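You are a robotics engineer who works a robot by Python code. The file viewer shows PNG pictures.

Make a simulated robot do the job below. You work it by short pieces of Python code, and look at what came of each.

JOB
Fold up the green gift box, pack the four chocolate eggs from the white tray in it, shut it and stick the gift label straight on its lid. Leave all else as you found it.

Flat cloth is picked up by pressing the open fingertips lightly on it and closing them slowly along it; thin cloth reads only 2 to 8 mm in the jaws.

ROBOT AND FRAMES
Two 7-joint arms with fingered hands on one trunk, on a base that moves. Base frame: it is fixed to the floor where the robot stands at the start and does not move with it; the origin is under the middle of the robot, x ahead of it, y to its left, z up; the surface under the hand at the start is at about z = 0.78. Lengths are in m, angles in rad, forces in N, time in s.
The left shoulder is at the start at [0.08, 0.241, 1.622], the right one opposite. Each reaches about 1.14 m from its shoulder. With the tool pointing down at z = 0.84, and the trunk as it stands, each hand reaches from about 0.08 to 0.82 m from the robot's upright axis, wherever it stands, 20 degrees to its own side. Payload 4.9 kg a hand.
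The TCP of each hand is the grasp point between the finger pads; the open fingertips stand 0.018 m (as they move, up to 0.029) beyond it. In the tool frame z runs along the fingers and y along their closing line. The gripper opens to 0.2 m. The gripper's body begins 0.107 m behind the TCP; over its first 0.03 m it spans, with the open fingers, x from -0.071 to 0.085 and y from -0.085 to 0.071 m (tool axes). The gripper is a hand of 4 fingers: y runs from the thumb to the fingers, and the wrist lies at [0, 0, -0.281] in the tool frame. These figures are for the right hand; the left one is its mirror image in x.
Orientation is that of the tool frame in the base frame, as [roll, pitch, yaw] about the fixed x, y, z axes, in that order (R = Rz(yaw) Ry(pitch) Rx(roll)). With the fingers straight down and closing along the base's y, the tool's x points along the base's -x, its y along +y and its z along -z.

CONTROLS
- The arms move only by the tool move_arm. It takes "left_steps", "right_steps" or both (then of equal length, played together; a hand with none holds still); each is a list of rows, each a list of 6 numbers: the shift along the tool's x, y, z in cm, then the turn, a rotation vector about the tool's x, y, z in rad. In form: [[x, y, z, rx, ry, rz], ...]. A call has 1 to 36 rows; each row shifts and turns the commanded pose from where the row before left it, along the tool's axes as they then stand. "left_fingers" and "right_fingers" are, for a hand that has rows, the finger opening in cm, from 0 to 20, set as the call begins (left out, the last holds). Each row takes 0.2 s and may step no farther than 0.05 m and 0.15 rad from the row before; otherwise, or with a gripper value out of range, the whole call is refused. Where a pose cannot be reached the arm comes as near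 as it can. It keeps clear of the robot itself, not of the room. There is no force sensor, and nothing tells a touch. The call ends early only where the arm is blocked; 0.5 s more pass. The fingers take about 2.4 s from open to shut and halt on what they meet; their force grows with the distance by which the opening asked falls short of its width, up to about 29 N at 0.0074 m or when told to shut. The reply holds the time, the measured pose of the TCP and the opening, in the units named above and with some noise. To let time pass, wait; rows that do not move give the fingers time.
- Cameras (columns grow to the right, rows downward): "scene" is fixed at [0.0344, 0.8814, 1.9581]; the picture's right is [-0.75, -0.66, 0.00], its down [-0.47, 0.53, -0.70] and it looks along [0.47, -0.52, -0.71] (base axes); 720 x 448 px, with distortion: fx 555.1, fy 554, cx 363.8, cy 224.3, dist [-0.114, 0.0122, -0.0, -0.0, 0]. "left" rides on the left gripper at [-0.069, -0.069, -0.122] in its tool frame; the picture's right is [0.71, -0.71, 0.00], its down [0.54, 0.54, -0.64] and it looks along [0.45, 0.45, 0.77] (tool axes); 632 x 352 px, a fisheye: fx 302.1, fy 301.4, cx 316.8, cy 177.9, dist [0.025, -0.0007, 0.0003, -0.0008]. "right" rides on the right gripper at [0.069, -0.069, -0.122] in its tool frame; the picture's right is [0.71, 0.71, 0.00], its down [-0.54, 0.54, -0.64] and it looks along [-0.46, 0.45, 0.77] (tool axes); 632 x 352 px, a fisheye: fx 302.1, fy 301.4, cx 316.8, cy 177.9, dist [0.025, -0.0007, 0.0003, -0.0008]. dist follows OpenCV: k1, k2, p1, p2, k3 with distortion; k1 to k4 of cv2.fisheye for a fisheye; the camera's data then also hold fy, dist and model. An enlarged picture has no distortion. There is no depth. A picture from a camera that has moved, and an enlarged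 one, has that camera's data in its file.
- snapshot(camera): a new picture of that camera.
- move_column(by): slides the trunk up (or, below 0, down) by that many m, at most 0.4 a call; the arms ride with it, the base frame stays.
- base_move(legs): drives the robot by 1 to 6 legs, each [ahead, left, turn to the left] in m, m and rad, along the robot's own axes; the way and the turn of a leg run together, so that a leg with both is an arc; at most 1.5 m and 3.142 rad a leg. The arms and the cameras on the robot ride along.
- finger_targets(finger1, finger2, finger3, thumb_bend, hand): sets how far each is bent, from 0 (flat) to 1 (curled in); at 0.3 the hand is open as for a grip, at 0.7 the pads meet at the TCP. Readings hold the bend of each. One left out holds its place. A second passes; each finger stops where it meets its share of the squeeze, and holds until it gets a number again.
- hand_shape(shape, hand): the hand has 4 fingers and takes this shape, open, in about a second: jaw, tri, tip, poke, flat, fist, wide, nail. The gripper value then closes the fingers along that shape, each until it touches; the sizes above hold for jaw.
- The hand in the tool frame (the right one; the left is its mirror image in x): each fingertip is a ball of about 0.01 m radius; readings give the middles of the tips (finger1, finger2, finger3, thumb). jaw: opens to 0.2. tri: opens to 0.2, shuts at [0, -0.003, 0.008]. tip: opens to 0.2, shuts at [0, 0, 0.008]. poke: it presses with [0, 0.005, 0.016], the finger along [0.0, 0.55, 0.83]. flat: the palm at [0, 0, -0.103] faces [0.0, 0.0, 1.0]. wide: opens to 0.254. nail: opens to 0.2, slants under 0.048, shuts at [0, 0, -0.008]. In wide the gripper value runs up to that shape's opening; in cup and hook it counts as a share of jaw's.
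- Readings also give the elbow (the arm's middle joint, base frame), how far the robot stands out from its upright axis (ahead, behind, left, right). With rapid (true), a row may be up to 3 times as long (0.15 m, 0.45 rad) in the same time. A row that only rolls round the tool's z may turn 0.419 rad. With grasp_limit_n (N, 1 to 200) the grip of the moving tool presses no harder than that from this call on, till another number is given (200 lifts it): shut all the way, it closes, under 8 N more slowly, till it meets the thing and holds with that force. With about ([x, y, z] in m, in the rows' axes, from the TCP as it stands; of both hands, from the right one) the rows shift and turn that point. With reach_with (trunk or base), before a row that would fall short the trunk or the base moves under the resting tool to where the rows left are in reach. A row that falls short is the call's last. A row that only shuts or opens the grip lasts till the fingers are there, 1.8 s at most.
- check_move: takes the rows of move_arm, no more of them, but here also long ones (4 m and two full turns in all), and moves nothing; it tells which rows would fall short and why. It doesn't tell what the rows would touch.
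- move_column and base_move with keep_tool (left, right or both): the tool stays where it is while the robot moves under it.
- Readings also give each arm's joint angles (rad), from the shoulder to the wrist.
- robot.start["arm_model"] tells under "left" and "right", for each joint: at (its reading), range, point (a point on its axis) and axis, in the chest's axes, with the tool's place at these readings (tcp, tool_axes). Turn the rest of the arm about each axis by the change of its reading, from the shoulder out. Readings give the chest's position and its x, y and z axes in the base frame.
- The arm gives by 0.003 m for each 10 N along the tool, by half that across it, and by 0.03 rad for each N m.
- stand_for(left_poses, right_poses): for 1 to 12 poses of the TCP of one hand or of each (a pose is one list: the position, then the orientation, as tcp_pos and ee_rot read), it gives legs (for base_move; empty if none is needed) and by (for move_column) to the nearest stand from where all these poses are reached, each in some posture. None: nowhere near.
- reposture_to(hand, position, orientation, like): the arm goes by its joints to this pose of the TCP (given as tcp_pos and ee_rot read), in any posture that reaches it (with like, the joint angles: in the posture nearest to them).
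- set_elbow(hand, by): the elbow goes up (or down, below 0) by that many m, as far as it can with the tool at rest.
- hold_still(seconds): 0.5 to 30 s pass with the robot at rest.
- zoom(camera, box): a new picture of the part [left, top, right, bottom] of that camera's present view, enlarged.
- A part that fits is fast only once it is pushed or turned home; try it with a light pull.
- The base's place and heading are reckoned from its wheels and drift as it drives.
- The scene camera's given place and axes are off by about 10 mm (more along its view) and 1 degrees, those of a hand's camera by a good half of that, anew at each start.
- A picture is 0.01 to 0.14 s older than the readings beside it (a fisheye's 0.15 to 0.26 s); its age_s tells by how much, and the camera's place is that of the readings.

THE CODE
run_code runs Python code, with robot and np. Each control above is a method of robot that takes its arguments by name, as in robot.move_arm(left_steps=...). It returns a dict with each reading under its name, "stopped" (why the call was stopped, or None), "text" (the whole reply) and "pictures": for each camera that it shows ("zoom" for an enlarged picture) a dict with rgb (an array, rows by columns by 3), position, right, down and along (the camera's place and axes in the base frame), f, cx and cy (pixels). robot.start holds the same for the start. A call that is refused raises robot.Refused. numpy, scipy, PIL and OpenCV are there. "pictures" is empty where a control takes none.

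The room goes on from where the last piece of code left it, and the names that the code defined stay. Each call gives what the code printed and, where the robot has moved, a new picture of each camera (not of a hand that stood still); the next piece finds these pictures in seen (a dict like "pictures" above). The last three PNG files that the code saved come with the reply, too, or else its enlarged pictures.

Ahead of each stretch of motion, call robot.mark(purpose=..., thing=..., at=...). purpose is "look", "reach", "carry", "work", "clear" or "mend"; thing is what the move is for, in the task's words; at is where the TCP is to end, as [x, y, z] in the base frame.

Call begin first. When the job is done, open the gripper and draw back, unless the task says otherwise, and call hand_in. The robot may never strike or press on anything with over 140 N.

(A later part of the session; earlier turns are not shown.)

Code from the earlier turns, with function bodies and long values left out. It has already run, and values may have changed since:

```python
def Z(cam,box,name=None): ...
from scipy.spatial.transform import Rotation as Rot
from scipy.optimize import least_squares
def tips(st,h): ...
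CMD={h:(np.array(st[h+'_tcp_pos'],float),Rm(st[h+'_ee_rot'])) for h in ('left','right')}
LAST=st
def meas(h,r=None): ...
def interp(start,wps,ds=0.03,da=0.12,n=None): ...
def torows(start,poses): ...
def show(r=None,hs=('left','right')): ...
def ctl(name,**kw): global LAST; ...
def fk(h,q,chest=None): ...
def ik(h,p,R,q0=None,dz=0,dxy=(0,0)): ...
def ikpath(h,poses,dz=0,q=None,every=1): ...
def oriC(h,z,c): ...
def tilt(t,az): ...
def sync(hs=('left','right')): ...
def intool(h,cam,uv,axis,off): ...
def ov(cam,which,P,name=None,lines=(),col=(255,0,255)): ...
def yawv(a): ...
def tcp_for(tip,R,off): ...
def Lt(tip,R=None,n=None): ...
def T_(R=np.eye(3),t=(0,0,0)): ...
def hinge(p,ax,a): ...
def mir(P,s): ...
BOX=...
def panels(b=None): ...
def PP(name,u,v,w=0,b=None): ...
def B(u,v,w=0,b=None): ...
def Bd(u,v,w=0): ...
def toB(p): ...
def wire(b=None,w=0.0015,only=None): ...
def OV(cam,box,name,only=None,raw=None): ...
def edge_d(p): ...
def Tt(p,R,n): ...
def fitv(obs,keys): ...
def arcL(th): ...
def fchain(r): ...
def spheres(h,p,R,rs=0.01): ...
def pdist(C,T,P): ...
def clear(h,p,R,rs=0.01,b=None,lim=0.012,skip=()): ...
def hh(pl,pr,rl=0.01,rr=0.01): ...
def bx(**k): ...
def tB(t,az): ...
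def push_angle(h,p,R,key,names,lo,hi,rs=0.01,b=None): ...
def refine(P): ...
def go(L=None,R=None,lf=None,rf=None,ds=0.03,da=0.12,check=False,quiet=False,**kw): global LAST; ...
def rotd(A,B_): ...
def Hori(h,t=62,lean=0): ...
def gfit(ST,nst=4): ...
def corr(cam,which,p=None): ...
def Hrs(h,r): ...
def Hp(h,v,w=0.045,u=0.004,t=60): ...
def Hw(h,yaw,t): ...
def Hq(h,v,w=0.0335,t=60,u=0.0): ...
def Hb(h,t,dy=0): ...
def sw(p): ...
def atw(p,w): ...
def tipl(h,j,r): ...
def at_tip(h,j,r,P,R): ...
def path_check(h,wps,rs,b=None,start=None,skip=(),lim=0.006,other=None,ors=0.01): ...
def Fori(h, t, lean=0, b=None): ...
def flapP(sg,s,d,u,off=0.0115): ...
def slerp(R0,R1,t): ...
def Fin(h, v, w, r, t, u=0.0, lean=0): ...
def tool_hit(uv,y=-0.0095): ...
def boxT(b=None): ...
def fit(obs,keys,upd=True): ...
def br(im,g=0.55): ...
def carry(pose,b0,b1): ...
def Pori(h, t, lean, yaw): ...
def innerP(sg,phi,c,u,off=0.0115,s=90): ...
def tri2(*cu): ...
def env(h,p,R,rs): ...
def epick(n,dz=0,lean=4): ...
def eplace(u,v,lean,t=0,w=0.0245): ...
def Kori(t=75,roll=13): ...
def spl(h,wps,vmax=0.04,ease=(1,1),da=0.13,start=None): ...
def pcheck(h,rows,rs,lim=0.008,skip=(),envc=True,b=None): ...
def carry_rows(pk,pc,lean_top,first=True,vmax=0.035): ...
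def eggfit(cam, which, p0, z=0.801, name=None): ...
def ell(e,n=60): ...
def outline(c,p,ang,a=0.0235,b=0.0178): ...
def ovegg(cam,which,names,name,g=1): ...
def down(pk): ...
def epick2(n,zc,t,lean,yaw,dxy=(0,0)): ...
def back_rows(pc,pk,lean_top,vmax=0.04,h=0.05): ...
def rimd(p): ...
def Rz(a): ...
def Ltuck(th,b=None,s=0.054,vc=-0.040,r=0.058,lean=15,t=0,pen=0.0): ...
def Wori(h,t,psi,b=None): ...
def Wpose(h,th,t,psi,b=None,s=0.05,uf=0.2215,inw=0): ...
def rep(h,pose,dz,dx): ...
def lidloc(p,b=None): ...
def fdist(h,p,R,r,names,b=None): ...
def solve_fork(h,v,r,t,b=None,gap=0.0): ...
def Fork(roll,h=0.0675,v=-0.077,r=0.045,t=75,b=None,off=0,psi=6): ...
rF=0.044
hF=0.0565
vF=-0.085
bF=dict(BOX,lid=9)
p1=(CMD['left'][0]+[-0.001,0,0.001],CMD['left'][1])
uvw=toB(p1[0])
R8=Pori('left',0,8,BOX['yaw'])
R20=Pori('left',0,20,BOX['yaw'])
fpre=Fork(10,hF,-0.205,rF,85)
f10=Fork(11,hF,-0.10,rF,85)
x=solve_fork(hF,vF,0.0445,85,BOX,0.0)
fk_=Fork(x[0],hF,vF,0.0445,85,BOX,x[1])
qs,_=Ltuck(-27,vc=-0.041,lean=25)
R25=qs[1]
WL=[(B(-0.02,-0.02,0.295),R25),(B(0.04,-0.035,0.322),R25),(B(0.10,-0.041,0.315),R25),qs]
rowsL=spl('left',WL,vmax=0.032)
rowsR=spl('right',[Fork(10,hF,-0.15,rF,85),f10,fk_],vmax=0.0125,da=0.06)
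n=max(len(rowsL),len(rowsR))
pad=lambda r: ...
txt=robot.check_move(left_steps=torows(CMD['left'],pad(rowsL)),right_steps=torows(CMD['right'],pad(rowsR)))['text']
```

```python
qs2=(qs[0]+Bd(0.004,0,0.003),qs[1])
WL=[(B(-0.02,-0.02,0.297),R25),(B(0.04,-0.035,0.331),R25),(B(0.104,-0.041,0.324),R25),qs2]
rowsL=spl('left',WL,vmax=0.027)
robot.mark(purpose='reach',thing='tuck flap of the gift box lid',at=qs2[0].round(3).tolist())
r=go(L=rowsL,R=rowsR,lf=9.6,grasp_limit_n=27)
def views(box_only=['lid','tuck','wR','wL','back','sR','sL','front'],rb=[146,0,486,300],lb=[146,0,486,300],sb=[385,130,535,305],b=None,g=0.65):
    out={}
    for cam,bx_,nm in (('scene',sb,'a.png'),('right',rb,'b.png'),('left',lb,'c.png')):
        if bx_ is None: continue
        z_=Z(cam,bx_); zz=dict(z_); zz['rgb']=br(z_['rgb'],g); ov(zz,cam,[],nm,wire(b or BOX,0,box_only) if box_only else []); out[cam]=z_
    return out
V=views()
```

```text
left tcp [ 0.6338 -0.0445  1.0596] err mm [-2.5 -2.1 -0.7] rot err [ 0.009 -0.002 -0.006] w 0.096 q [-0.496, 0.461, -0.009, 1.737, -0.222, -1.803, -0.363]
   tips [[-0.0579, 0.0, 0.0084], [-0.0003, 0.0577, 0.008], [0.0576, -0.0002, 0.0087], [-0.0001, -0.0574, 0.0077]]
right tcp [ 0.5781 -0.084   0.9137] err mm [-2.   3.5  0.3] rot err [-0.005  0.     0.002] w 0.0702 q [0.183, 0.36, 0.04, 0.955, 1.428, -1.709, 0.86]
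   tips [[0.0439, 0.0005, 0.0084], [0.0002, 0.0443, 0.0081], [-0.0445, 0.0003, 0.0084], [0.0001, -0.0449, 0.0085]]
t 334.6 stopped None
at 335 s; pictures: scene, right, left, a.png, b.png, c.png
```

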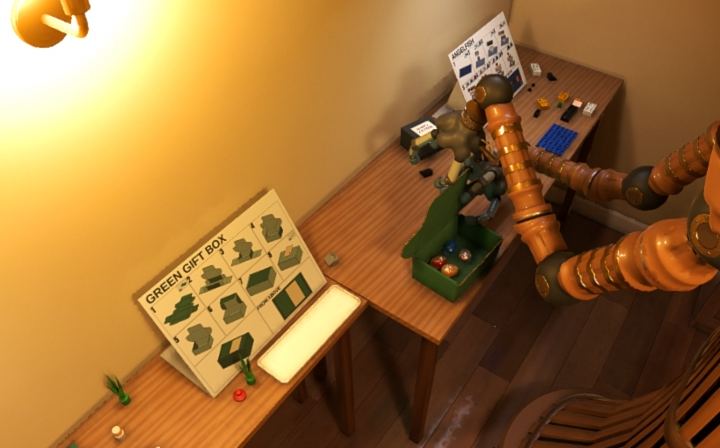

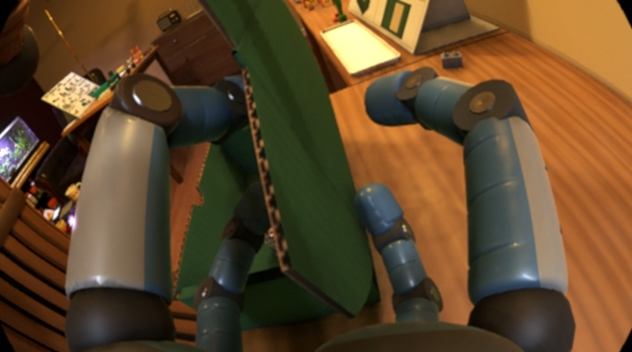

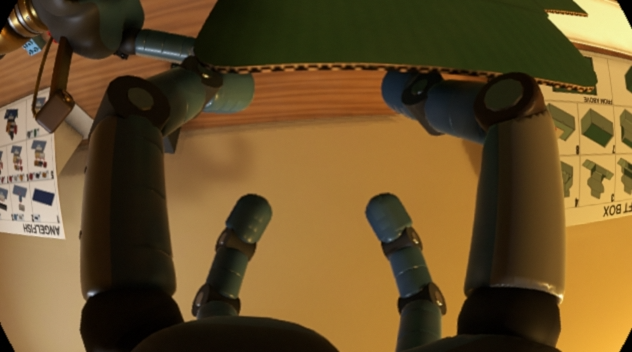

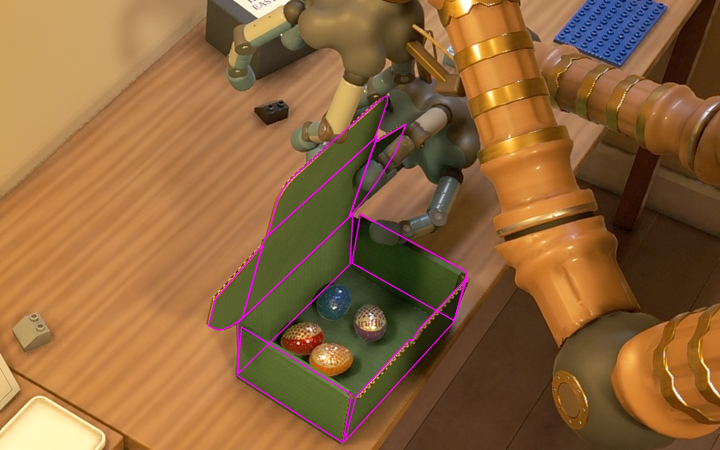

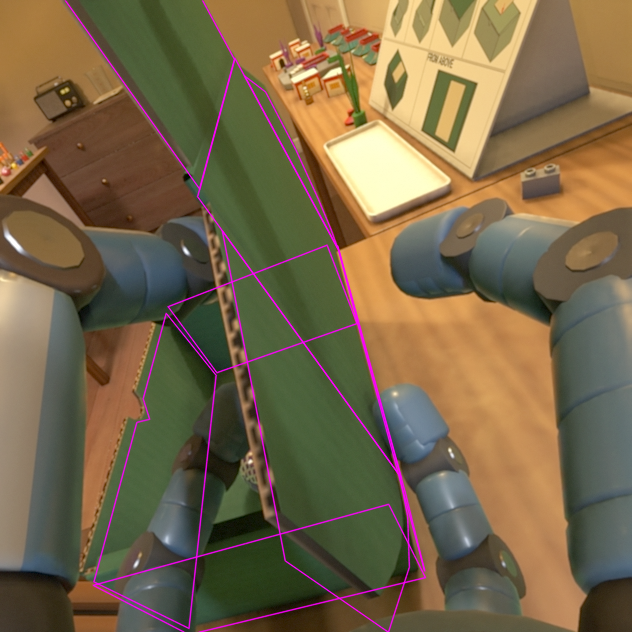

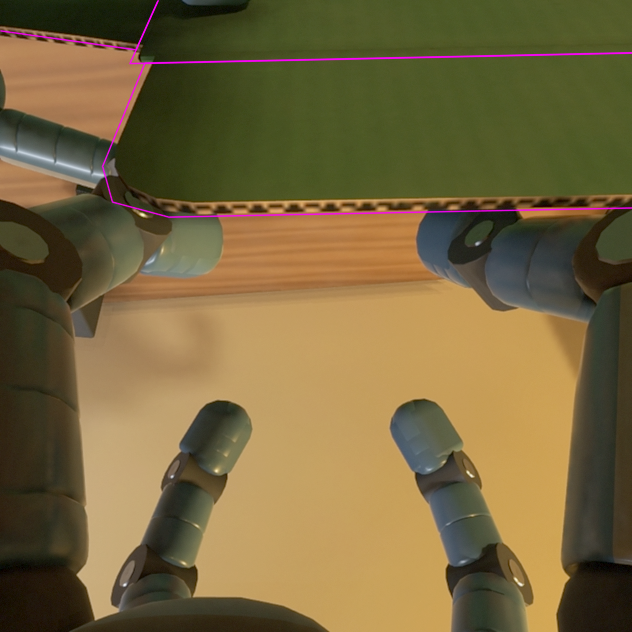

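```python
def Lrows(ths,b=None,**k):
    out=[]
    for th in ths:
        lean=25-7*np.clip(th/105,0,1); q,_=Ltuck(th,b,vc=-0.036,lean=lean,**k); out.append((q[0]+[0.002,0,0.001],q[1],1))
    return out
rows=Lrows([-20,-10,2,14,26,38,47,52])
endp=Lrows([108])[0][0]
robot.mark(purpose='work',thing='tuck flap of the gift box lid',at=endp.round(3).tolist())
r=go(L=rows); show(LAST,('right',))
V=views(b=dict(BOX,tuck=52),rb=[96,0,436,300])
```

```text
left tcp [ 0.5655 -0.0418  1.0463] err mm [-0.6 -2.9 -0.1] rot err [ 0.    -0.005 -0.001] w 0.0947 q [-0.527, 0.358, -0.017, 1.883, -0.209, -1.904, -0.321]
   tips [[-0.0574, 0.0013, 0.0078], [-0.0003, 0.0577, 0.008], [0.0576, -0.0002, 0.0087], [-0.0001, -0.0574, 0.0077]]
t 336.7 stopped None
right tcp [ 0.5753 -0.0837  0.9124] err mm [-4.8  3.8 -1. ] rot err [-0.006 -0.014  0.008] w 0.0693 q [0.183, 0.36, 0.04, 0.953, 1.426, -1.71, 0.843]
   tips [[0.0439, 0.0005, 0.0084], [0.0009, 0.0457, 0.0097], [-0.0445, 0.0003, 0.0084], [0.0001, -0.0449, 0.0085]]
t 336.7 stopped None
at 337 s; pictures: scene, left, a.png, b.png, c.png
```

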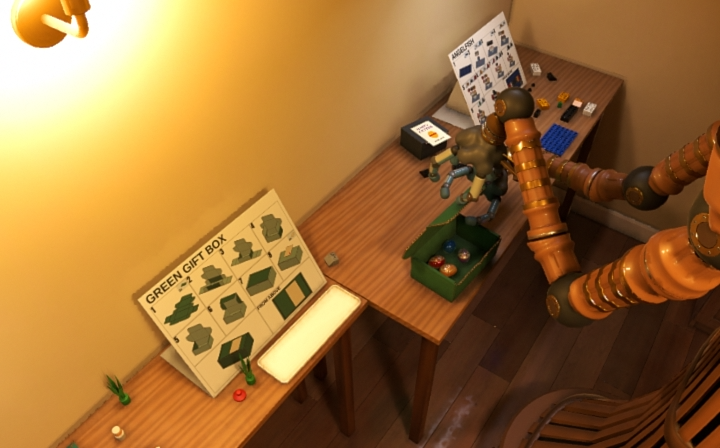

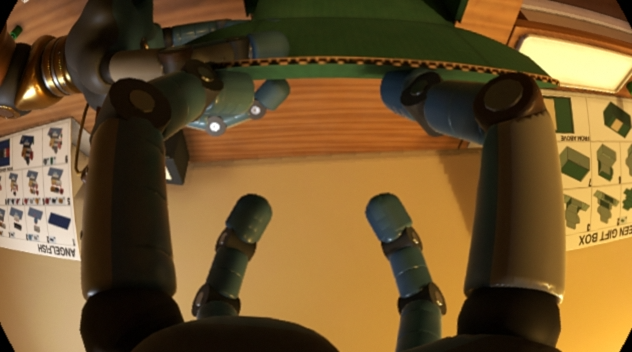

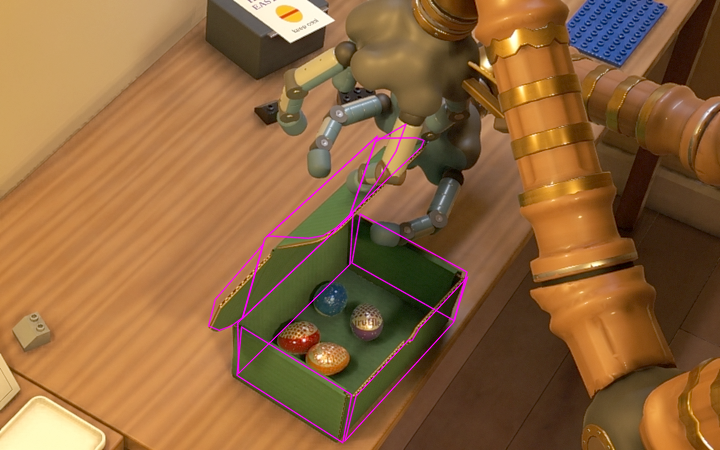

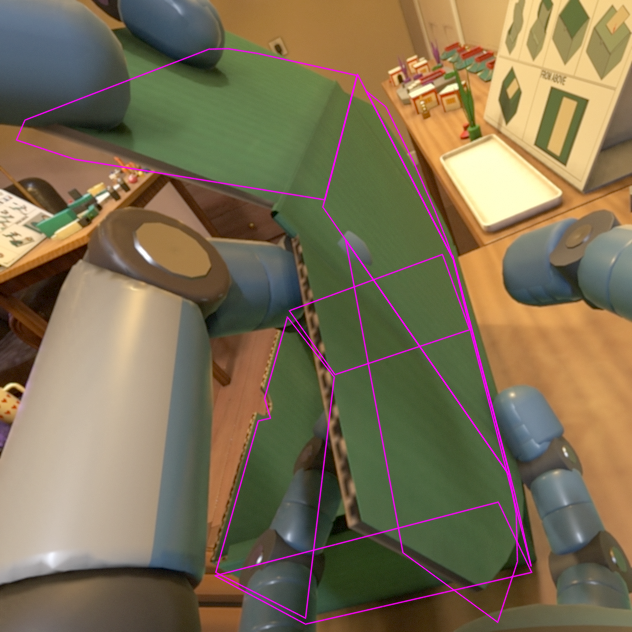

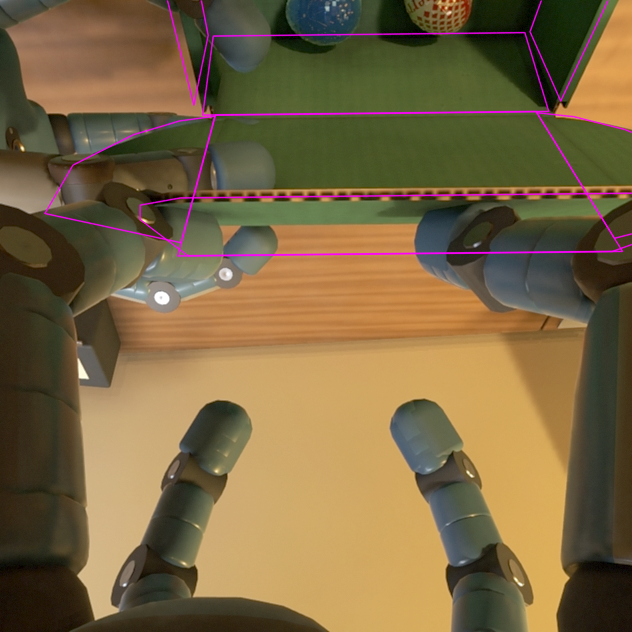

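```python
S_,R_,L_=V['scene'],V['right'],V['left']
obs=[('right',R_,(276,210),'lid',(.275,-.0945,-.0015)),('right',R_,(337,80),'lid',(.275,.095,-.0015)),
     ('right',R_,(534,566),'base',(.0695,-.107,-.0015)),
     ('scene',S_,(232,378),'base',(.0695,.109,-.0015)),('scene',S_,(339,442),'base',(-.0695,.109,-.0015)),
     ('left',L_,(140,205),'tuck',(.327,-.093,0))]
BOX['tuck']=40
fit(obs[:5],['x','y','yaw','lid'],upd=True)
zs=Z('scene',[400,185,490,260]); zz=dict(zs); zz['rgb']=br(zs['rgb'],0.65)
Ls=[]
for th in (25,35,45): Ls+=wire(dict(BOX,tuck=th),0,['tuck'])
ov(zz,'scene',[],'a.png',Ls+wire(BOX,0,['lid','wL']))
zr=Z('right',[30,0,370,300]); zz=dict(zr); zz['rgb']=br(zr['rgb'],0.65); ov(zz,'right',list(tips(LAST,'left')),'b.png',Ls+wire(BOX,0,['lid','wR']))
T=tips(LAST,'left'); print([np.round(1000*(lidloc(T[j])-[.275,0,0])) for j in (0,3)])
T=tips(LAST,'right'); print([np.round(1000*(lidloc(T[j])-[.145,0,0])) for j in range(4)])
```

```text
{'x': 0.5118, 'y': -0.0009, 'yaw': 0.7233, 'lid': 19.0961} res mm [[1.6, 4.6], [2.3, 5.0], [-0.5, -0.8], [-0.0, -2.4], [1.1, 3.9]]
[array([ 46., -83.,  13.]), array([46., -1., 14.])]
[array([ 64., -76., -45.]), array([ 12., -79., -12.]), array([ 47., -75.,  42.]), array([100., -70.,   7.])]
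at 337 s; pictures: a.png, b.png
```

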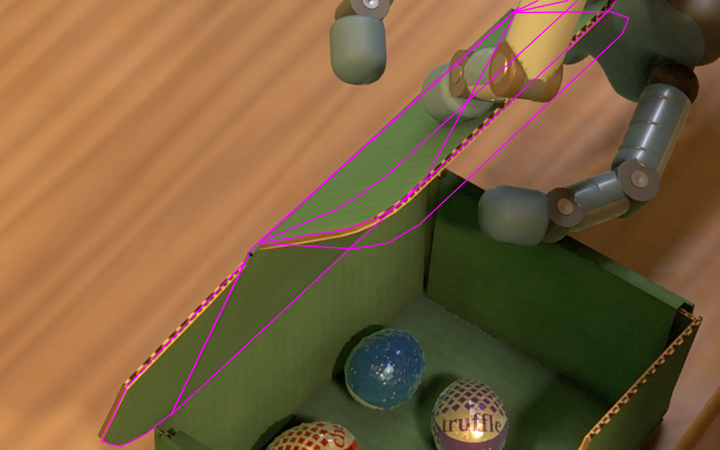

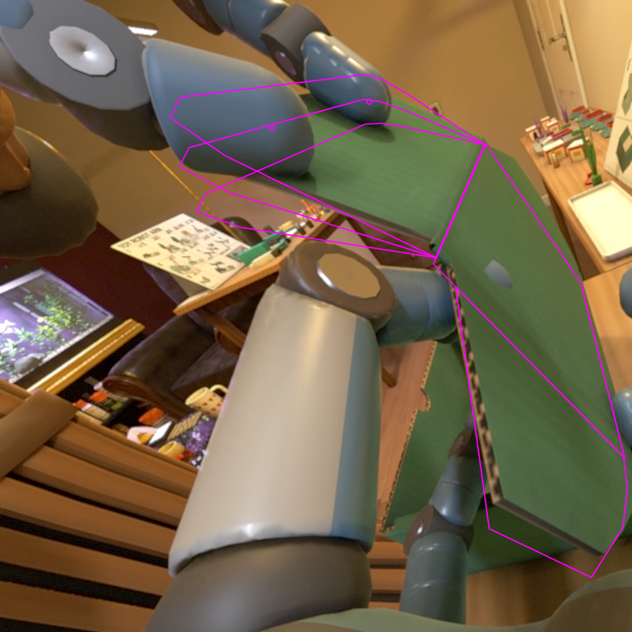

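```python
rows=[]
for th,ld in ((45,19),(57,19),(69,18.5),(81,18),(92,17.5),(100,17),(104,16.5)):
    rows+=Lrows([th],dict(BOX,lid=ld),pen=0.001)
print([np.round(toB(w[0]),3).tolist() for w in [CMD['left']]+rows])
print([hh(w[:2],meas('right'),0.058,0.045)[0] for w in rows])
print(clear('left',rows[-1][0],rows[-1][1],0.058,dict(BOX,lid=16.5,tuck=104),0.02))
r=go(L=rows); show(LAST,('right',))
V=views(b=dict(BOX,tuck=104,lid=16.5),rb=[56,0,396,300])
```

```text
[[0.054, -0.039, 0.268], [0.039, -0.036, 0.265], [0.033, -0.036, 0.255], [0.03, -0.036, 0.245], [0.029, -0.036, 0.234], [0.03, -0.036, 0.224], [0.032, -0.036, 0.216], [0.034, -0.036, 0.213]]
[44, 40, 36, 32, 27, 23, 21]
{'lid': (17, 'f2.2'), 'tuck': (-2, 'f1.2')}
left tcp [ 0.5448 -0.0374  0.9915] err mm [-1.5 -0.9 -0.2] rot err [-0.001  0.004 -0.007] w 0.0963 q [-0.525, 0.297, -0.014, 1.84, -0.164, -1.857, -0.309]
   tips [[-0.0587, -0.0005, 0.0074], [-0.0003, 0.0577, 0.008], [0.0576, -0.0002, 0.0087], [-0.0002, -0.0578, 0.0076]]
t 338.6 stopped None
right tcp [ 0.5788 -0.0855  0.9128] err mm [-1.3  2.  -0.6] rot err [-0.004 -0.007  0.003] w 0.0692 q [0.183, 0.365, 0.04, 0.944, 1.428, -1.71, 0.848]
   tips [[0.0439, 0.0005, 0.0084], [-0.0014, 0.0453, 0.0089], [-0.0445, 0.0003, 0.0084], [0.0001, -0.0441, 0.0081]]
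t 338.6 stopped None
at 339 s; pictures: scene, left, a.png, b.png, c.png
```

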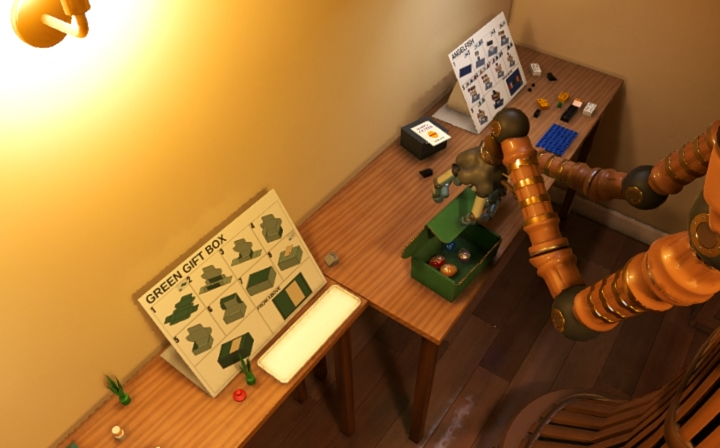

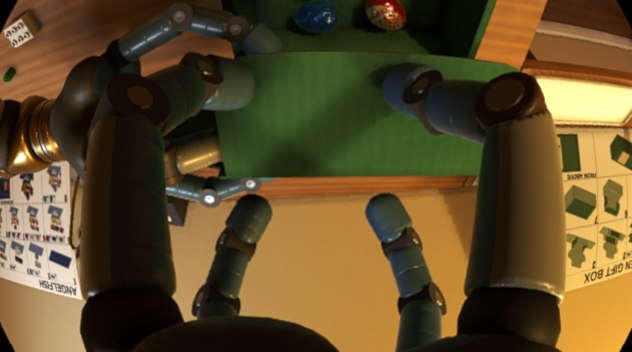

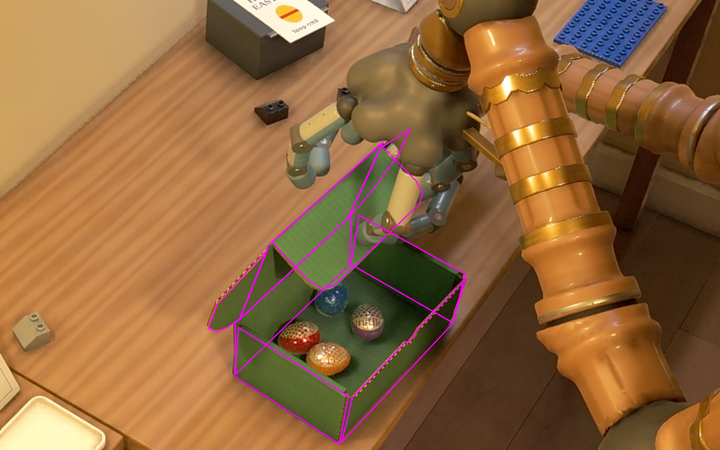

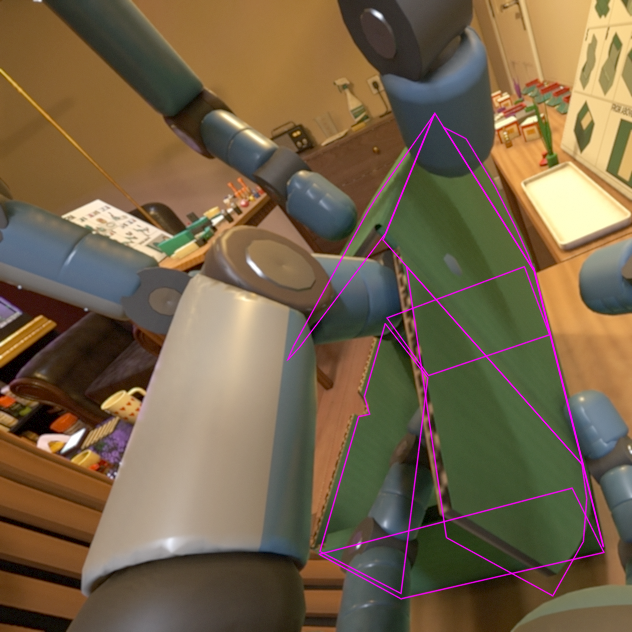

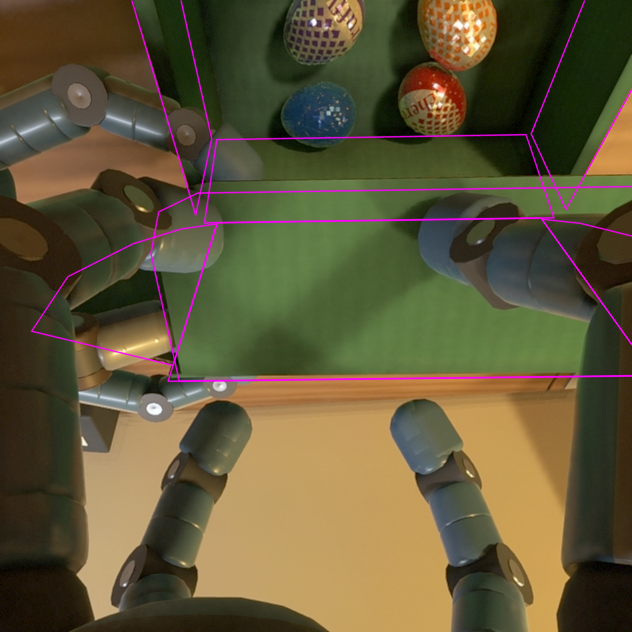

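```python
def Rv(lam,b=None): return Rot.from_rotvec(-np.deg2rad(lam)*yawv((b or BOX)['yaw']+90)).as_matrix()
def Wori(h,t,psi,b=None,lam=None):
    b=b or BOX; s=1 if h=='left' else -1; lam=b['back']+b['lid']-90 if lam is None else lam
    return Rv(lam,b)@Rz(s*psi)@Fori(h,t,0,b)
def Wpose(h,th,t,psi,b=None,s=0.046,uf=0.2215,inw=0,lam=None):
    b=dict(b or BOX); b['wL']=b['wR']=th; sg=1 if h=='left' else -1
    R=Wori(h,t,psi,b,lam); P=PP('wL' if sg>0 else 'wR',uf,sg*(0.0975+s),0,b)+Bd(0,-sg*inw)
    return (P-R@[0,0,0.007],R),b
b1=dict(BOX,lid=13.5,tuck=56)
wl,_=Wpose('left',0,55,8,b1); wr,_=Wpose('right',0,55,8,b1)
preL=(wl[0]-0.035*wl[1][:,2],wl[1]); preR=(wr[0]-0.012*wr[1][:,2],wr[1])
c0=CMD['left']
WL=[(B(0.030,-0.036,0.245),c0[1]),(B(0.036,-0.025,0.285),slerp(c0[1],wl[1],0.08)),(B(0.045,0.06,0.305),slerp(c0[1],wl[1],0.42)),(B(0.055,0.16,0.27),slerp(c0[1],wl[1],0.8)),(B(0.058,0.185,0.215),wl[1]),preL]
rowsL=spl('left',WL,vmax=0.032)
WR=[Fork(11,hF,-0.10,rF,85,b1),(Fork(9,hF+0.012,-0.14,rF,78,b1)),preR]
rowsR=[(CMD['right'][0],CMD['right'][1],1)]*3+spl('right',WR,vmax=0.012,da=0.06)
pcheck('left',rowsL,0.05,envc=True,lim=0.012,b=b1); pcheck('right',rowsR,0.042,envc=False,b=b1)
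n=max(len(rowsL),len(rowsR))
print([hh(a,b_,0.058,0.045)[0] for a,b_ in zip(pad(rowsL),pad(rowsR))])
txt=robot.check_move(left_steps=torows(CMD['left'],pad(rowsL)),right_steps=torows(CMD['right'],pad(rowsR)))['text']; print(txt)
```

```text
19 rows
   0 [0.031, -0.036, 0.229] {'tuck': (-6, 'f4.1')}  
   1 [0.031, -0.034, 0.261] {'tuck': (-5, 'f4.2')}  
19 rows
   0 [0.067, -0.087, 0.135] {'back': (3, 'f2.1'), 'lid': (-2, 'f4.2'), 'eBR': (6, 'f2.1'), 'wR': (0, 'f4.1')}  (23, 'f2.2', 'f4.2')
   1 [0.067, -0.087, 0.135] {'back': (3, 'f2.1'), 'lid': (-2, 'f4.2'), 'eBR': (6, 'f2.1'), 'wR': (0, 'f4.1')}  (23, 'f2.2', 'f4.2')
   2 [0.067, -0.087, 0.135] {'back': (3, 'f2.1'), 'lid': (-2, 'f4.2'), 'eBR': (6, 'f2.1'), 'wR': (0, 'f4.1')}  (23, 'f2.2', 'f4.2')
   3 [0.067, -0.089, 0.135] {'back': (4, 'f2.1'), 'lid': (-1, 'f4.2'), 'eBR': (7, 'f2.1'), 'wR': (1, 'f2.1')}  (24, 'f2.2', 'f4.2')
   4 [0.066, -0.093, 0.135] {'back': (7, 'f2.1'), 'lid': (2, 'f4.2'), 'wR': (3, 'f2.1')}  
   5 [0.066, -0.098, 0.135] {'lid': (4, 'f4.2'), 'wR': (5, 'f2.1')}  
   6 [0.065, -0.106, 0.136] {'lid': (6, 'f4.2'), 'wR': (5, 'f2.2')}  
   7 [0.065, -0.119, 0.139] {'lid': (7, 'f4.2'), 'wR': (6, 'f2.2')}  
   8 [0.064, -0.132, 0.144] {'wR': (6, 'f2.2')}  
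   9 [0.064, -0.14, 0.148] {'wR': (6, 'f4.2')}  
   10 [0.064, -0.144, 0.15] {'wR': (7, 'f4.2')}  
[34, 52, 74, 87, 103, 120, 137, 155, 174, 192, 209, 226, 242, 256, 263, 266, 265, 256, 251]
every row is in reach
left fingertips at the last pose, as now bent (base frame): [[0.604, 0.152, 0.992], [0.606, 0.199, 0.924], [0.527, 0.188, 0.911], [0.524, 0.141, 0.978]]
right fingertips at the last pose, as now bent (base frame): [[0.602, -0.137, 0.969], [0.605, -0.172, 0.917], [0.543, -0.165, 0.909], [0.541, -0.129, 0.96]]
at 339 s; pictures: scene
```

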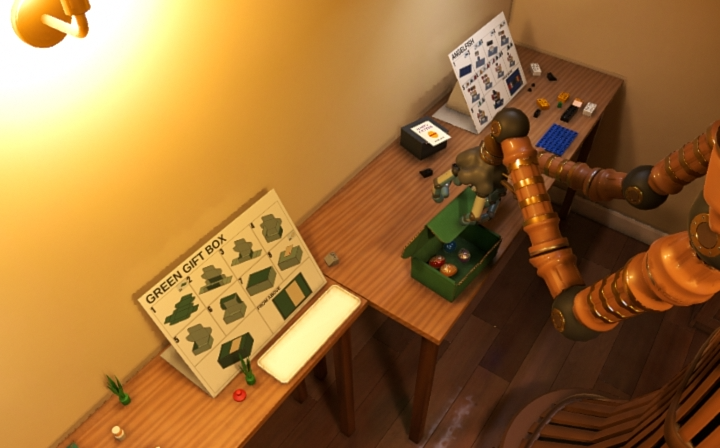

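```python
robot.mark(purpose='reach',thing='wings of the gift box lid',at=wl[0].round(3).tolist())
r=go(L=rowsL,R=rowsR,lf=7.0)
BOX.update(lid=13.5,tuck=56)
V=views(rb=[166,0,466,300],lb=[166,0,466,300])
```

```text
left tcp [0.5637 0.1775 0.9545] err mm [-1.   0.1 -1. ] rot err [ 0.004 -0.005 -0.008] w 0.0696 q [-0.401, 1.363, 2.253, 1.597, -0.897, -1.831, -0.606]
   tips [[-0.0445, 0.0003, 0.0077], [0.0001, 0.0438, 0.0083], [0.0444, 0.0004, 0.0081], [0.0004, -0.0451, 0.0078]]
right tcp [ 0.5724 -0.1579  0.9432] err mm [-1.1  1.1  0.4] rot err [-0.005  0.004  0.006] w 0.0703 q [0.291, 0.215, -0.033, 1.553, 1.004, -1.71, 0.752]
   tips [[0.0439, 0.0005, 0.0084], [-0.0002, 0.044, 0.0083], [-0.0445, 0.0003, 0.0084], [0.0001, -0.045, 0.0084]]
t 343.8 stopped None
at 344 s; pictures: scene, right, left, a.png, b.png, c.png
```

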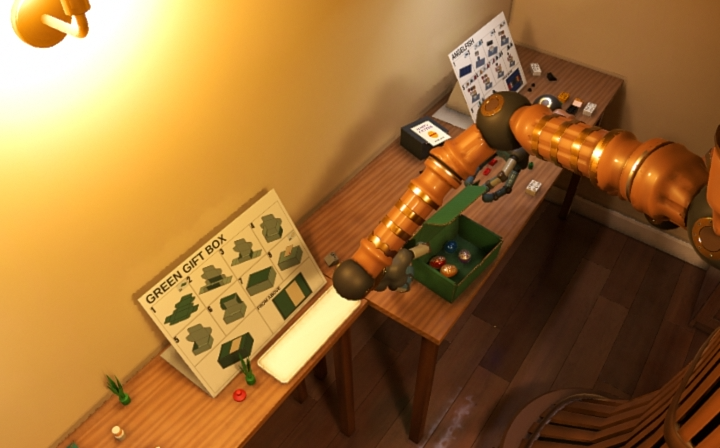

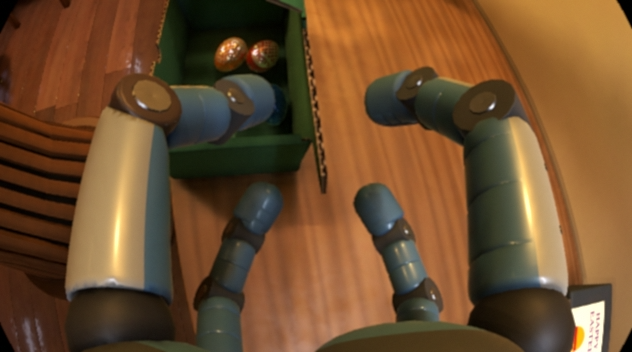

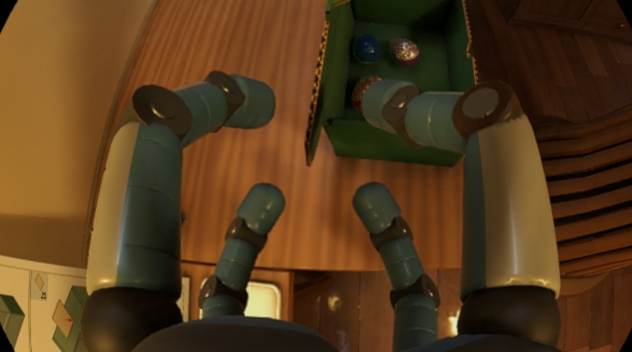

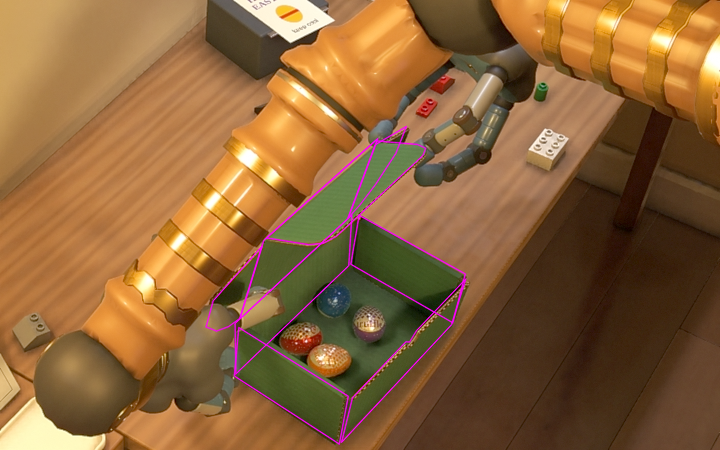

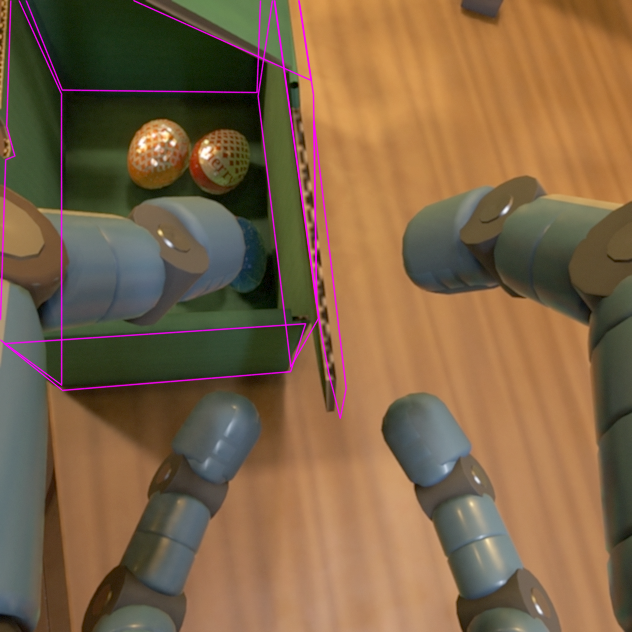

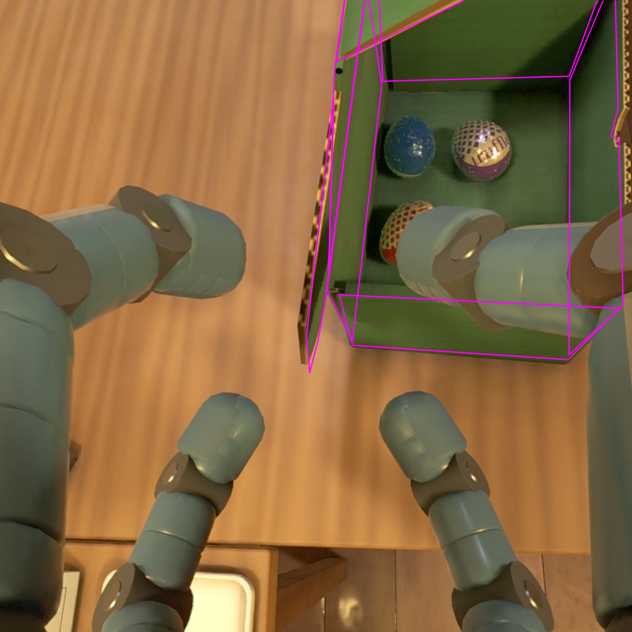

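```python
print(LAST['left_elbow'],LAST['right_elbow'],LAST['chest position'])
def foldpath(h,b=None,t=55,ths=(0,15,30,45,60,75,88,96)):
    return [Wpose(h,th,t,8+57*min(1,th/85),b)[0] for th in ths]
q=None
for w in foldpath('left'):
    q,e1,e2,el=ik('left',w[0],w[1],q); print(np.round(q,2),round(e1,4),np.round(el,3))
q=None
for w in foldpath('right'):
    q,e1,e2,el=ik('right',w[0],w[1],q); print(np.round(q,2),round(e1,4),np.round(el,3))
print(robot.check_move(left_steps=torows(CMD['left'],foldpath('left')),right_steps=torows(CMD['right'],foldpath('right')))['text'])
```

```text
[0.3987, 0.1018, 1.3757] [0.1193, -0.2762, 1.0635] [-0.0859, -0.0012, 1.4919]
[-0.43  1.35  2.29  1.54 -0.86 -1.76 -0.57] 0.0 [0.394 0.091 1.368]
[-0.44  1.38  2.38  1.68 -0.75 -1.74 -0.57] 0.0 [0.393 0.082 1.378]
[-0.45  1.42  2.48  1.79 -0.63 -1.71 -0.58] 0.0 [0.393 0.073 1.39 ]
[-0.51  1.41  2.55  1.88 -0.43 -1.71 -0.52] 0.0 [0.38  0.046 1.387]
[-0.69  1.35  2.55  1.95 -0.13 -1.7  -0.32] 0.0 [ 0.333 -0.015  1.361]
[-0.91  1.29  2.55  2.    0.17 -1.59 -0.08] 0.0 [ 0.265 -0.077  1.336]
[-1.06  1.27  2.55  2.01  0.34 -1.46  0.06] 0.0 [ 0.211 -0.111  1.325]
[-1.08  1.27  2.55  2.01  0.35 -1.44  0.07] 0.0 [ 0.206 -0.115  1.326]
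[ 0.28  0.22 -0.04  1.51  1.01 -1.67  0.74] 0.0 [ 0.121 -0.278  1.065]
[ 0.28  0.1  -0.02  1.65  1.   -1.55  0.84] 0.0 [ 0.071 -0.264  1.051]
[ 0.27 -0.02 -0.03  1.76  0.98 -1.39  0.95] 0.0 [ 0.021 -0.249  1.044]
[ 0.27 -0.13 -0.07  1.86  0.93 -1.22  1.07] 0.0 [-0.027 -0.234  1.043]
[ 0.27 -0.23 -0.13  1.94  0.84 -1.03  1.21] 0.0 [-0.069 -0.219  1.047]
[ 0.3  -0.31 -0.23  1.98  0.68 -0.84  1.4 ] 0.0 [-0.102 -0.203  1.054]
[ 0.35 -0.35 -0.34  2.    0.53 -0.72  1.55] 0.0 [-0.118 -0.187  1.059]
[ 0.35 -0.35 -0.35  2.    0.51 -0.72  1.57] 0.0 [-0.118 -0.186  1.059]
every row is in reach
left fingertips at the last pose, as now bent (base frame): [[0.553, 0.112, 0.954], [0.529, 0.127, 0.899], [0.503, 0.071, 0.894], [0.528, 0.055, 0.95]]
right fingertips at the last pose, as now bent (base frame): [[0.555, -0.111, 0.955], [0.531, -0.127, 0.9], [0.504, -0.071, 0.895], [0.528, -0.055, 0.952]]
at 344 s; pictures: scene
```

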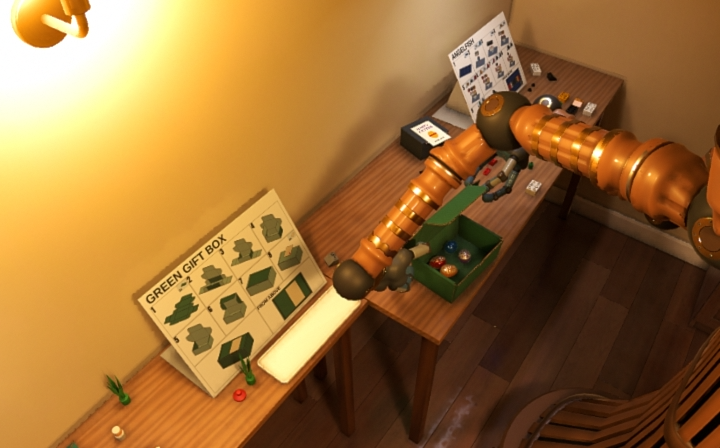

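```python
def selfmotion(h,pose,q0,sgn=-1,j=2,step=0.15,n=22):
    ch=np.array(LAST['chest position']); q=np.array(q0,float); out=[]
    for k in range(n):
        tgt=q[j]+sgn*step
        def f(x):
            a,b,_=fk(h,x,ch); return np.r_[(a-pose[0])*10,Rot.from_matrix(b@pose[1].T).as_rotvec()*2,(x[j]-tgt)*1,(x-q)*0.002]
        q=least_squares(f,q).x; a,b,pts=fk(h,q,ch); out.append((np.round(q,2).tolist(),np.round(pts[3],2).tolist(),round(float(np.linalg.norm(a-pose[0])),3)))
    return out
for o in selfmotion('left',CMD['left'],LAST['left_joint angles'],n=17): print(o)
print()
for psi in (25,40):
    pz=(CMD['left'][0],Wori('left',55,psi)); q0=ik('left',*pz)[0]
    print(psi,min(o[0][5] for o in selfmotion('left',pz,q0,n=18)))
```

```text
([-0.5, 1.22, 2.1, 1.58, -0.69, -1.95, -0.45], [0.37, 0.07, 1.32], 0.0)
([-0.58, 1.07, 1.95, 1.58, -0.44, -2.05, -0.28], [0.33, 0.06, 1.26], 0.0)
([-0.65, 0.9, 1.8, 1.58, -0.17, -2.11, -0.08], [0.29, 0.07, 1.21], 0.0)
([-0.68, 0.74, 1.65, 1.58, 0.09, -2.11, 0.13], [0.25, 0.08, 1.16], 0.0)
([-0.68, 0.6, 1.5, 1.58, 0.32, -2.08, 0.3], [0.21, 0.11, 1.12], 0.0)
([-0.65, 0.49, 1.35, 1.58, 0.5, -2.03, 0.43], [0.19, 0.14, 1.1], 0.0)
([-0.59, 0.4, 1.2, 1.58, 0.62, -1.98, 0.52], [0.17, 0.17, 1.09], 0.0)
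([-0.51, 0.34, 1.05, 1.58, 0.71, -1.93, 0.58], [0.15, 0.19, 1.08], 0.0)
([-0.41, 0.29, 0.9, 1.58, 0.78, -1.89, 0.63], [0.14, 0.21, 1.07], 0.0)
([-0.3, 0.26, 0.75, 1.58, 0.84, -1.86, 0.66], [0.13, 0.22, 1.07], 0.0)
([-0.19, 0.24, 0.6, 1.58, 0.88, -1.83, 0.69], [0.13, 0.24, 1.07], 0.0)
([-0.07, 0.22, 0.45, 1.58, 0.92, -1.8, 0.71], [0.12, 0.25, 1.06], 0.0)
([0.05, 0.21, 0.3, 1.58, 0.95, -1.78, 0.73], [0.12, 0.26, 1.06], 0.0)
([0.18, 0.21, 0.15, 1.58, 0.98, -1.76, 0.75], [0.12, 0.27, 1.06], 0.0)
([0.3, 0.2, 0.0, 1.58, 1.01, -1.73, 0.76], [0.11, 0.28, 1.06], 0.0)
([0.43, 0.21, -0.15, 1.58, 1.03, -1.71, 0.78], [0.11, 0.29, 1.06], 0.0)
([0.55, 0.21, -0.3, 1.58, 1.06, -1.69, 0.79], [0.11, 0.3, 1.06], 0.0)

25 -1.99
40 -1.84
at 344 s; pictures: none, as the robot has not moved
```

```python
OFF={'left':np.array([0.0008+0.001,0,0.001]),'right':np.array([-0.0025+0.001,-0.001,0])}
def Wp(h,th,psi,b=None,t=55,**k):
    q,_=Wpose(h,th,t,psi,b,**k); return (q[0]+OFF[h],q[1])
wl=Wp('left',0,31); wr=Wp('right',0,31)
preL=(wl[0]+Bd(0,0.034,0.02),wl[1])
print(min(o[0][5] for o in selfmotion('left',preL,ik('left',*preL)[0],n=18)))
print(clear('left',preL[0],preL[1],0.045,None,0.03),clear('left',wl[0],wl[1],0.045,None,0.02),clear('right',wr[0],wr[1],0.045,None,0.02))
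print(clear('left',wl[0],wl[1],0.016,None,0.02))
r=go(L=[(preL[0],preL[1],4)],R=[(wr[0],wr[1],4)])
print(LAST['left_elbow'])
```

```text
-1.93
{'wL': (8, 'f4.2')} {'lid': (8, 'f4.2'), 'wL': (3, 'f4.2')} {'lid': (11, 'f4.2'), 'wR': (6, 'f4.2')}
{'wL': (-9, 'f4.2')}
left tcp [0.5691 0.1819 0.9552] err mm [-2.1 -0.4 -1.7] rot err [ 0.009 -0.004 -0.005] w 0.0696 q [-0.398, 1.449, 2.431, 1.805, -0.658, -1.733, -0.548]
   tips [[-0.0445, 0.0003, 0.0077], [0.0001, 0.0438, 0.0083], [0.0444, 0.0004, 0.0081], [0.0004, -0.0451, 0.0078]]
right tcp [ 0.5704 -0.1473  0.9356] err mm [-1.7  2.2 -0.3] rot err [-0.003  0.005  0.005] w 0.0703 q [0.251, -0.003, -0.019, 1.772, 0.962, -1.361, 1.002]
   tips [[0.0439, 0.0005, 0.0084], [-0.0002, 0.044, 0.0083], [-0.0445, 0.0003, 0.0084], [0.0001, -0.045, 0.0084]]
t 345.7 stopped None
[0.4057, 0.0942, 1.4021]
at 346 s; pictures: scene, right, left
```

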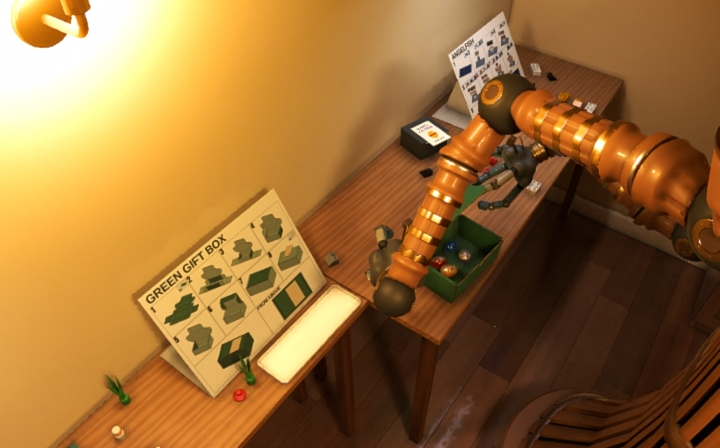

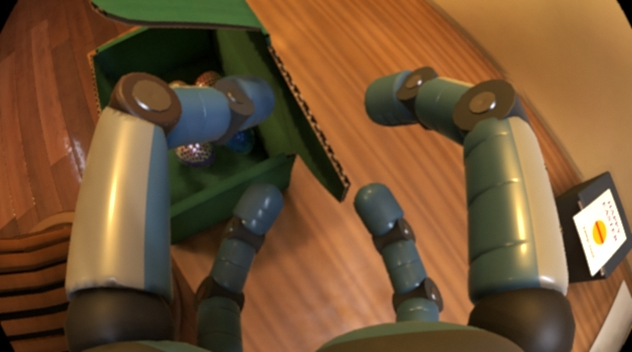

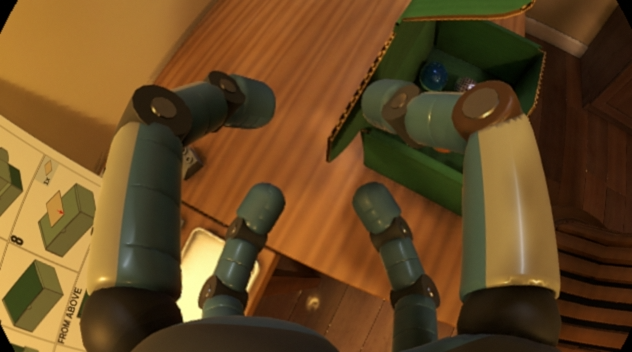

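```python
r=ctl('set_elbow',hand='left',by=-0.34); show(); print(LAST['left_elbow']); print(r['text'][-400:])
V=views(rb=[166,0,466,300],lb=[166,0,466,300])
```

```text
left tcp [0.5705 0.1825 0.9565] err mm [-0.7  0.2 -0.4] rot err [ 0.008 -0.001 -0.009] w 0.0696 q [-1.091, 0.319, 1.674, 1.798, 0.721, -1.679, 0.778]
   tips [[-0.0445, 0.0003, 0.0077], [0.0001, 0.0438, 0.0083], [0.0444, 0.0004, 0.0081], [0.0004, -0.0451, 0.0078]]
right tcp [ 0.5703 -0.1468  0.936 ] err mm [-1.8  2.7  0.1] rot err [-0.003  0.005  0.005] w 0.0703 q [0.251, -0.002, -0.019, 1.763, 0.963, -1.36, 0.998]
   tips [[0.0439, 0.0005, 0.0084], [-0.0002, 0.044, 0.0083], [-0.0445, 0.0003, 0.0084], [0.0001, -0.045, 0.0084]]
t 349.3 stopped None
[0.0887, 0.14, 1.0665]
084], [0.0001, -0.045, 0.0084]]
right_joint angles: [0.251, -0.002, -0.019, 1.763, 0.963, -1.36, 0.998]
right_elbow: [0.0287, -0.2481, 1.0429]
trunk travel left (down, up): [-0.509, 0.331]
robot x, y, heading: [-0.0919, 0.0017, -0.001]
stands out: [0.72, 0.3, 0.445, 0.41]
chest position: [-0.0882, -0.0002, 1.4921]
chest axes: [[1.0, -0.0012, -0.0027], [0.0012, 1.0, -0.0003], [0.0027, 0.0003, 1.0]]
at 349 s; pictures: scene, a.png, b.png, c.png
```

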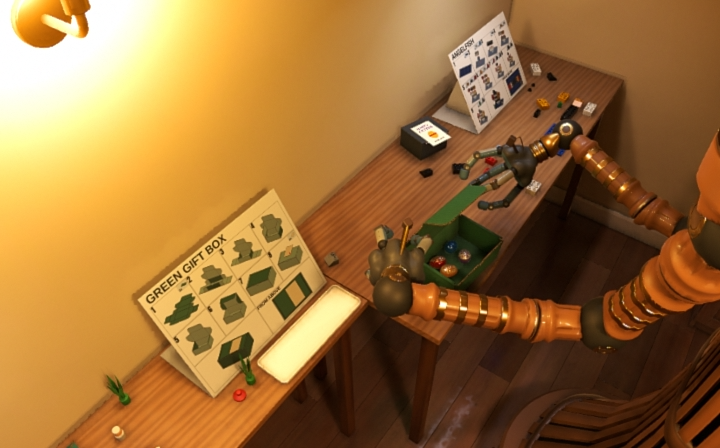

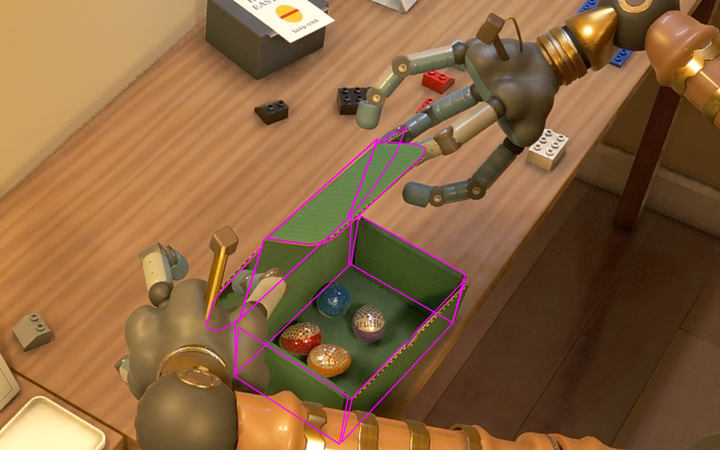

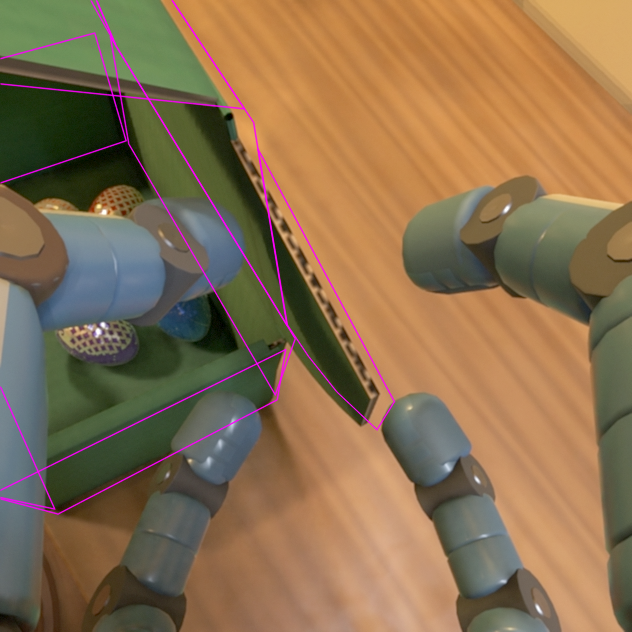

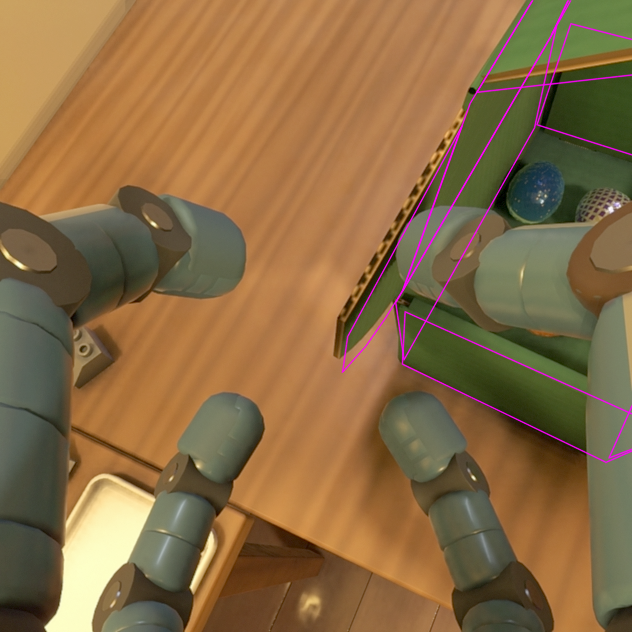

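```python
print(robot.check_move(left_steps=torows(CMD['left'],[wl]+[Wp('left',th,31+35*th/96) for th in (20,40,60,80,96)]),right_steps=torows(CMD['right'],[wr]+[Wp('right',th,31+35*th/96) for th in (20,40,60,80,96)]))['text'][:300])
OFF['left']=OFF['left']+[0.001,-0.001,0.001]
wl=Wp('left',0,31)
r=go(L=[(wl[0]+Bd(0,0.018,0.011),wl[1],1),(wl[0]+Bd(0,0.005,0.003),wl[1],1),(wl[0],wl[1],1)],quiet=True)
r=go(L=[(wl[0],wl[1],4)],R=[(wr[0],wr[1],4)],lf=0,rf=0,grasp_limit_n=15)
V=views(rb=[166,0,466,300],lb=[166,0,466,300])
```

```text
every row is in reach
left fingertips at the last pose, as now bent (base frame): [[0.555, 0.113, 0.955], [0.53, 0.127, 0.9], [0.505, 0.07, 0.896], [0.53, 0.055, 0.951]]
right fingertips at the last pose, as now bent (base frame): [[0.553, -0.113, 0.955], [0.529, -0.128, 0.9], [0.502, -0.071, 0.896]
left tcp [0.5722 0.1463 0.9374] err mm [-0.4 -1.  -0.5] rot err [ 0.007  0.    -0.011] w 0.0062 q [-1.213, 0.344, 1.756, 1.773, 0.698, -1.613, 0.754]
   tips [[-0.0121, 0.0003, 0.0065], [-0.0035, 0.0128, 0.0074], [0.0086, 0.0007, 0.0079], [-0.0005, -0.013, 0.0085]]
right tcp [ 0.5691 -0.147   0.937 ] err mm [-3.   2.5  1.1] rot err [-0.003  0.006  0.008] w 0.0064 q [0.25, 0.0, -0.021, 1.761, 0.963, -1.36, 0.997]
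   tips [[0.0119, 0.0014, 0.0082], [0.0031, 0.0153, 0.0074], [-0.0095, -0.0003, 0.0078], [-0.0001, -0.0126, 0.0091]]
t 354.0 stopped None
at 354 s; pictures: scene, right, left, a.png, b.png, c.png
```

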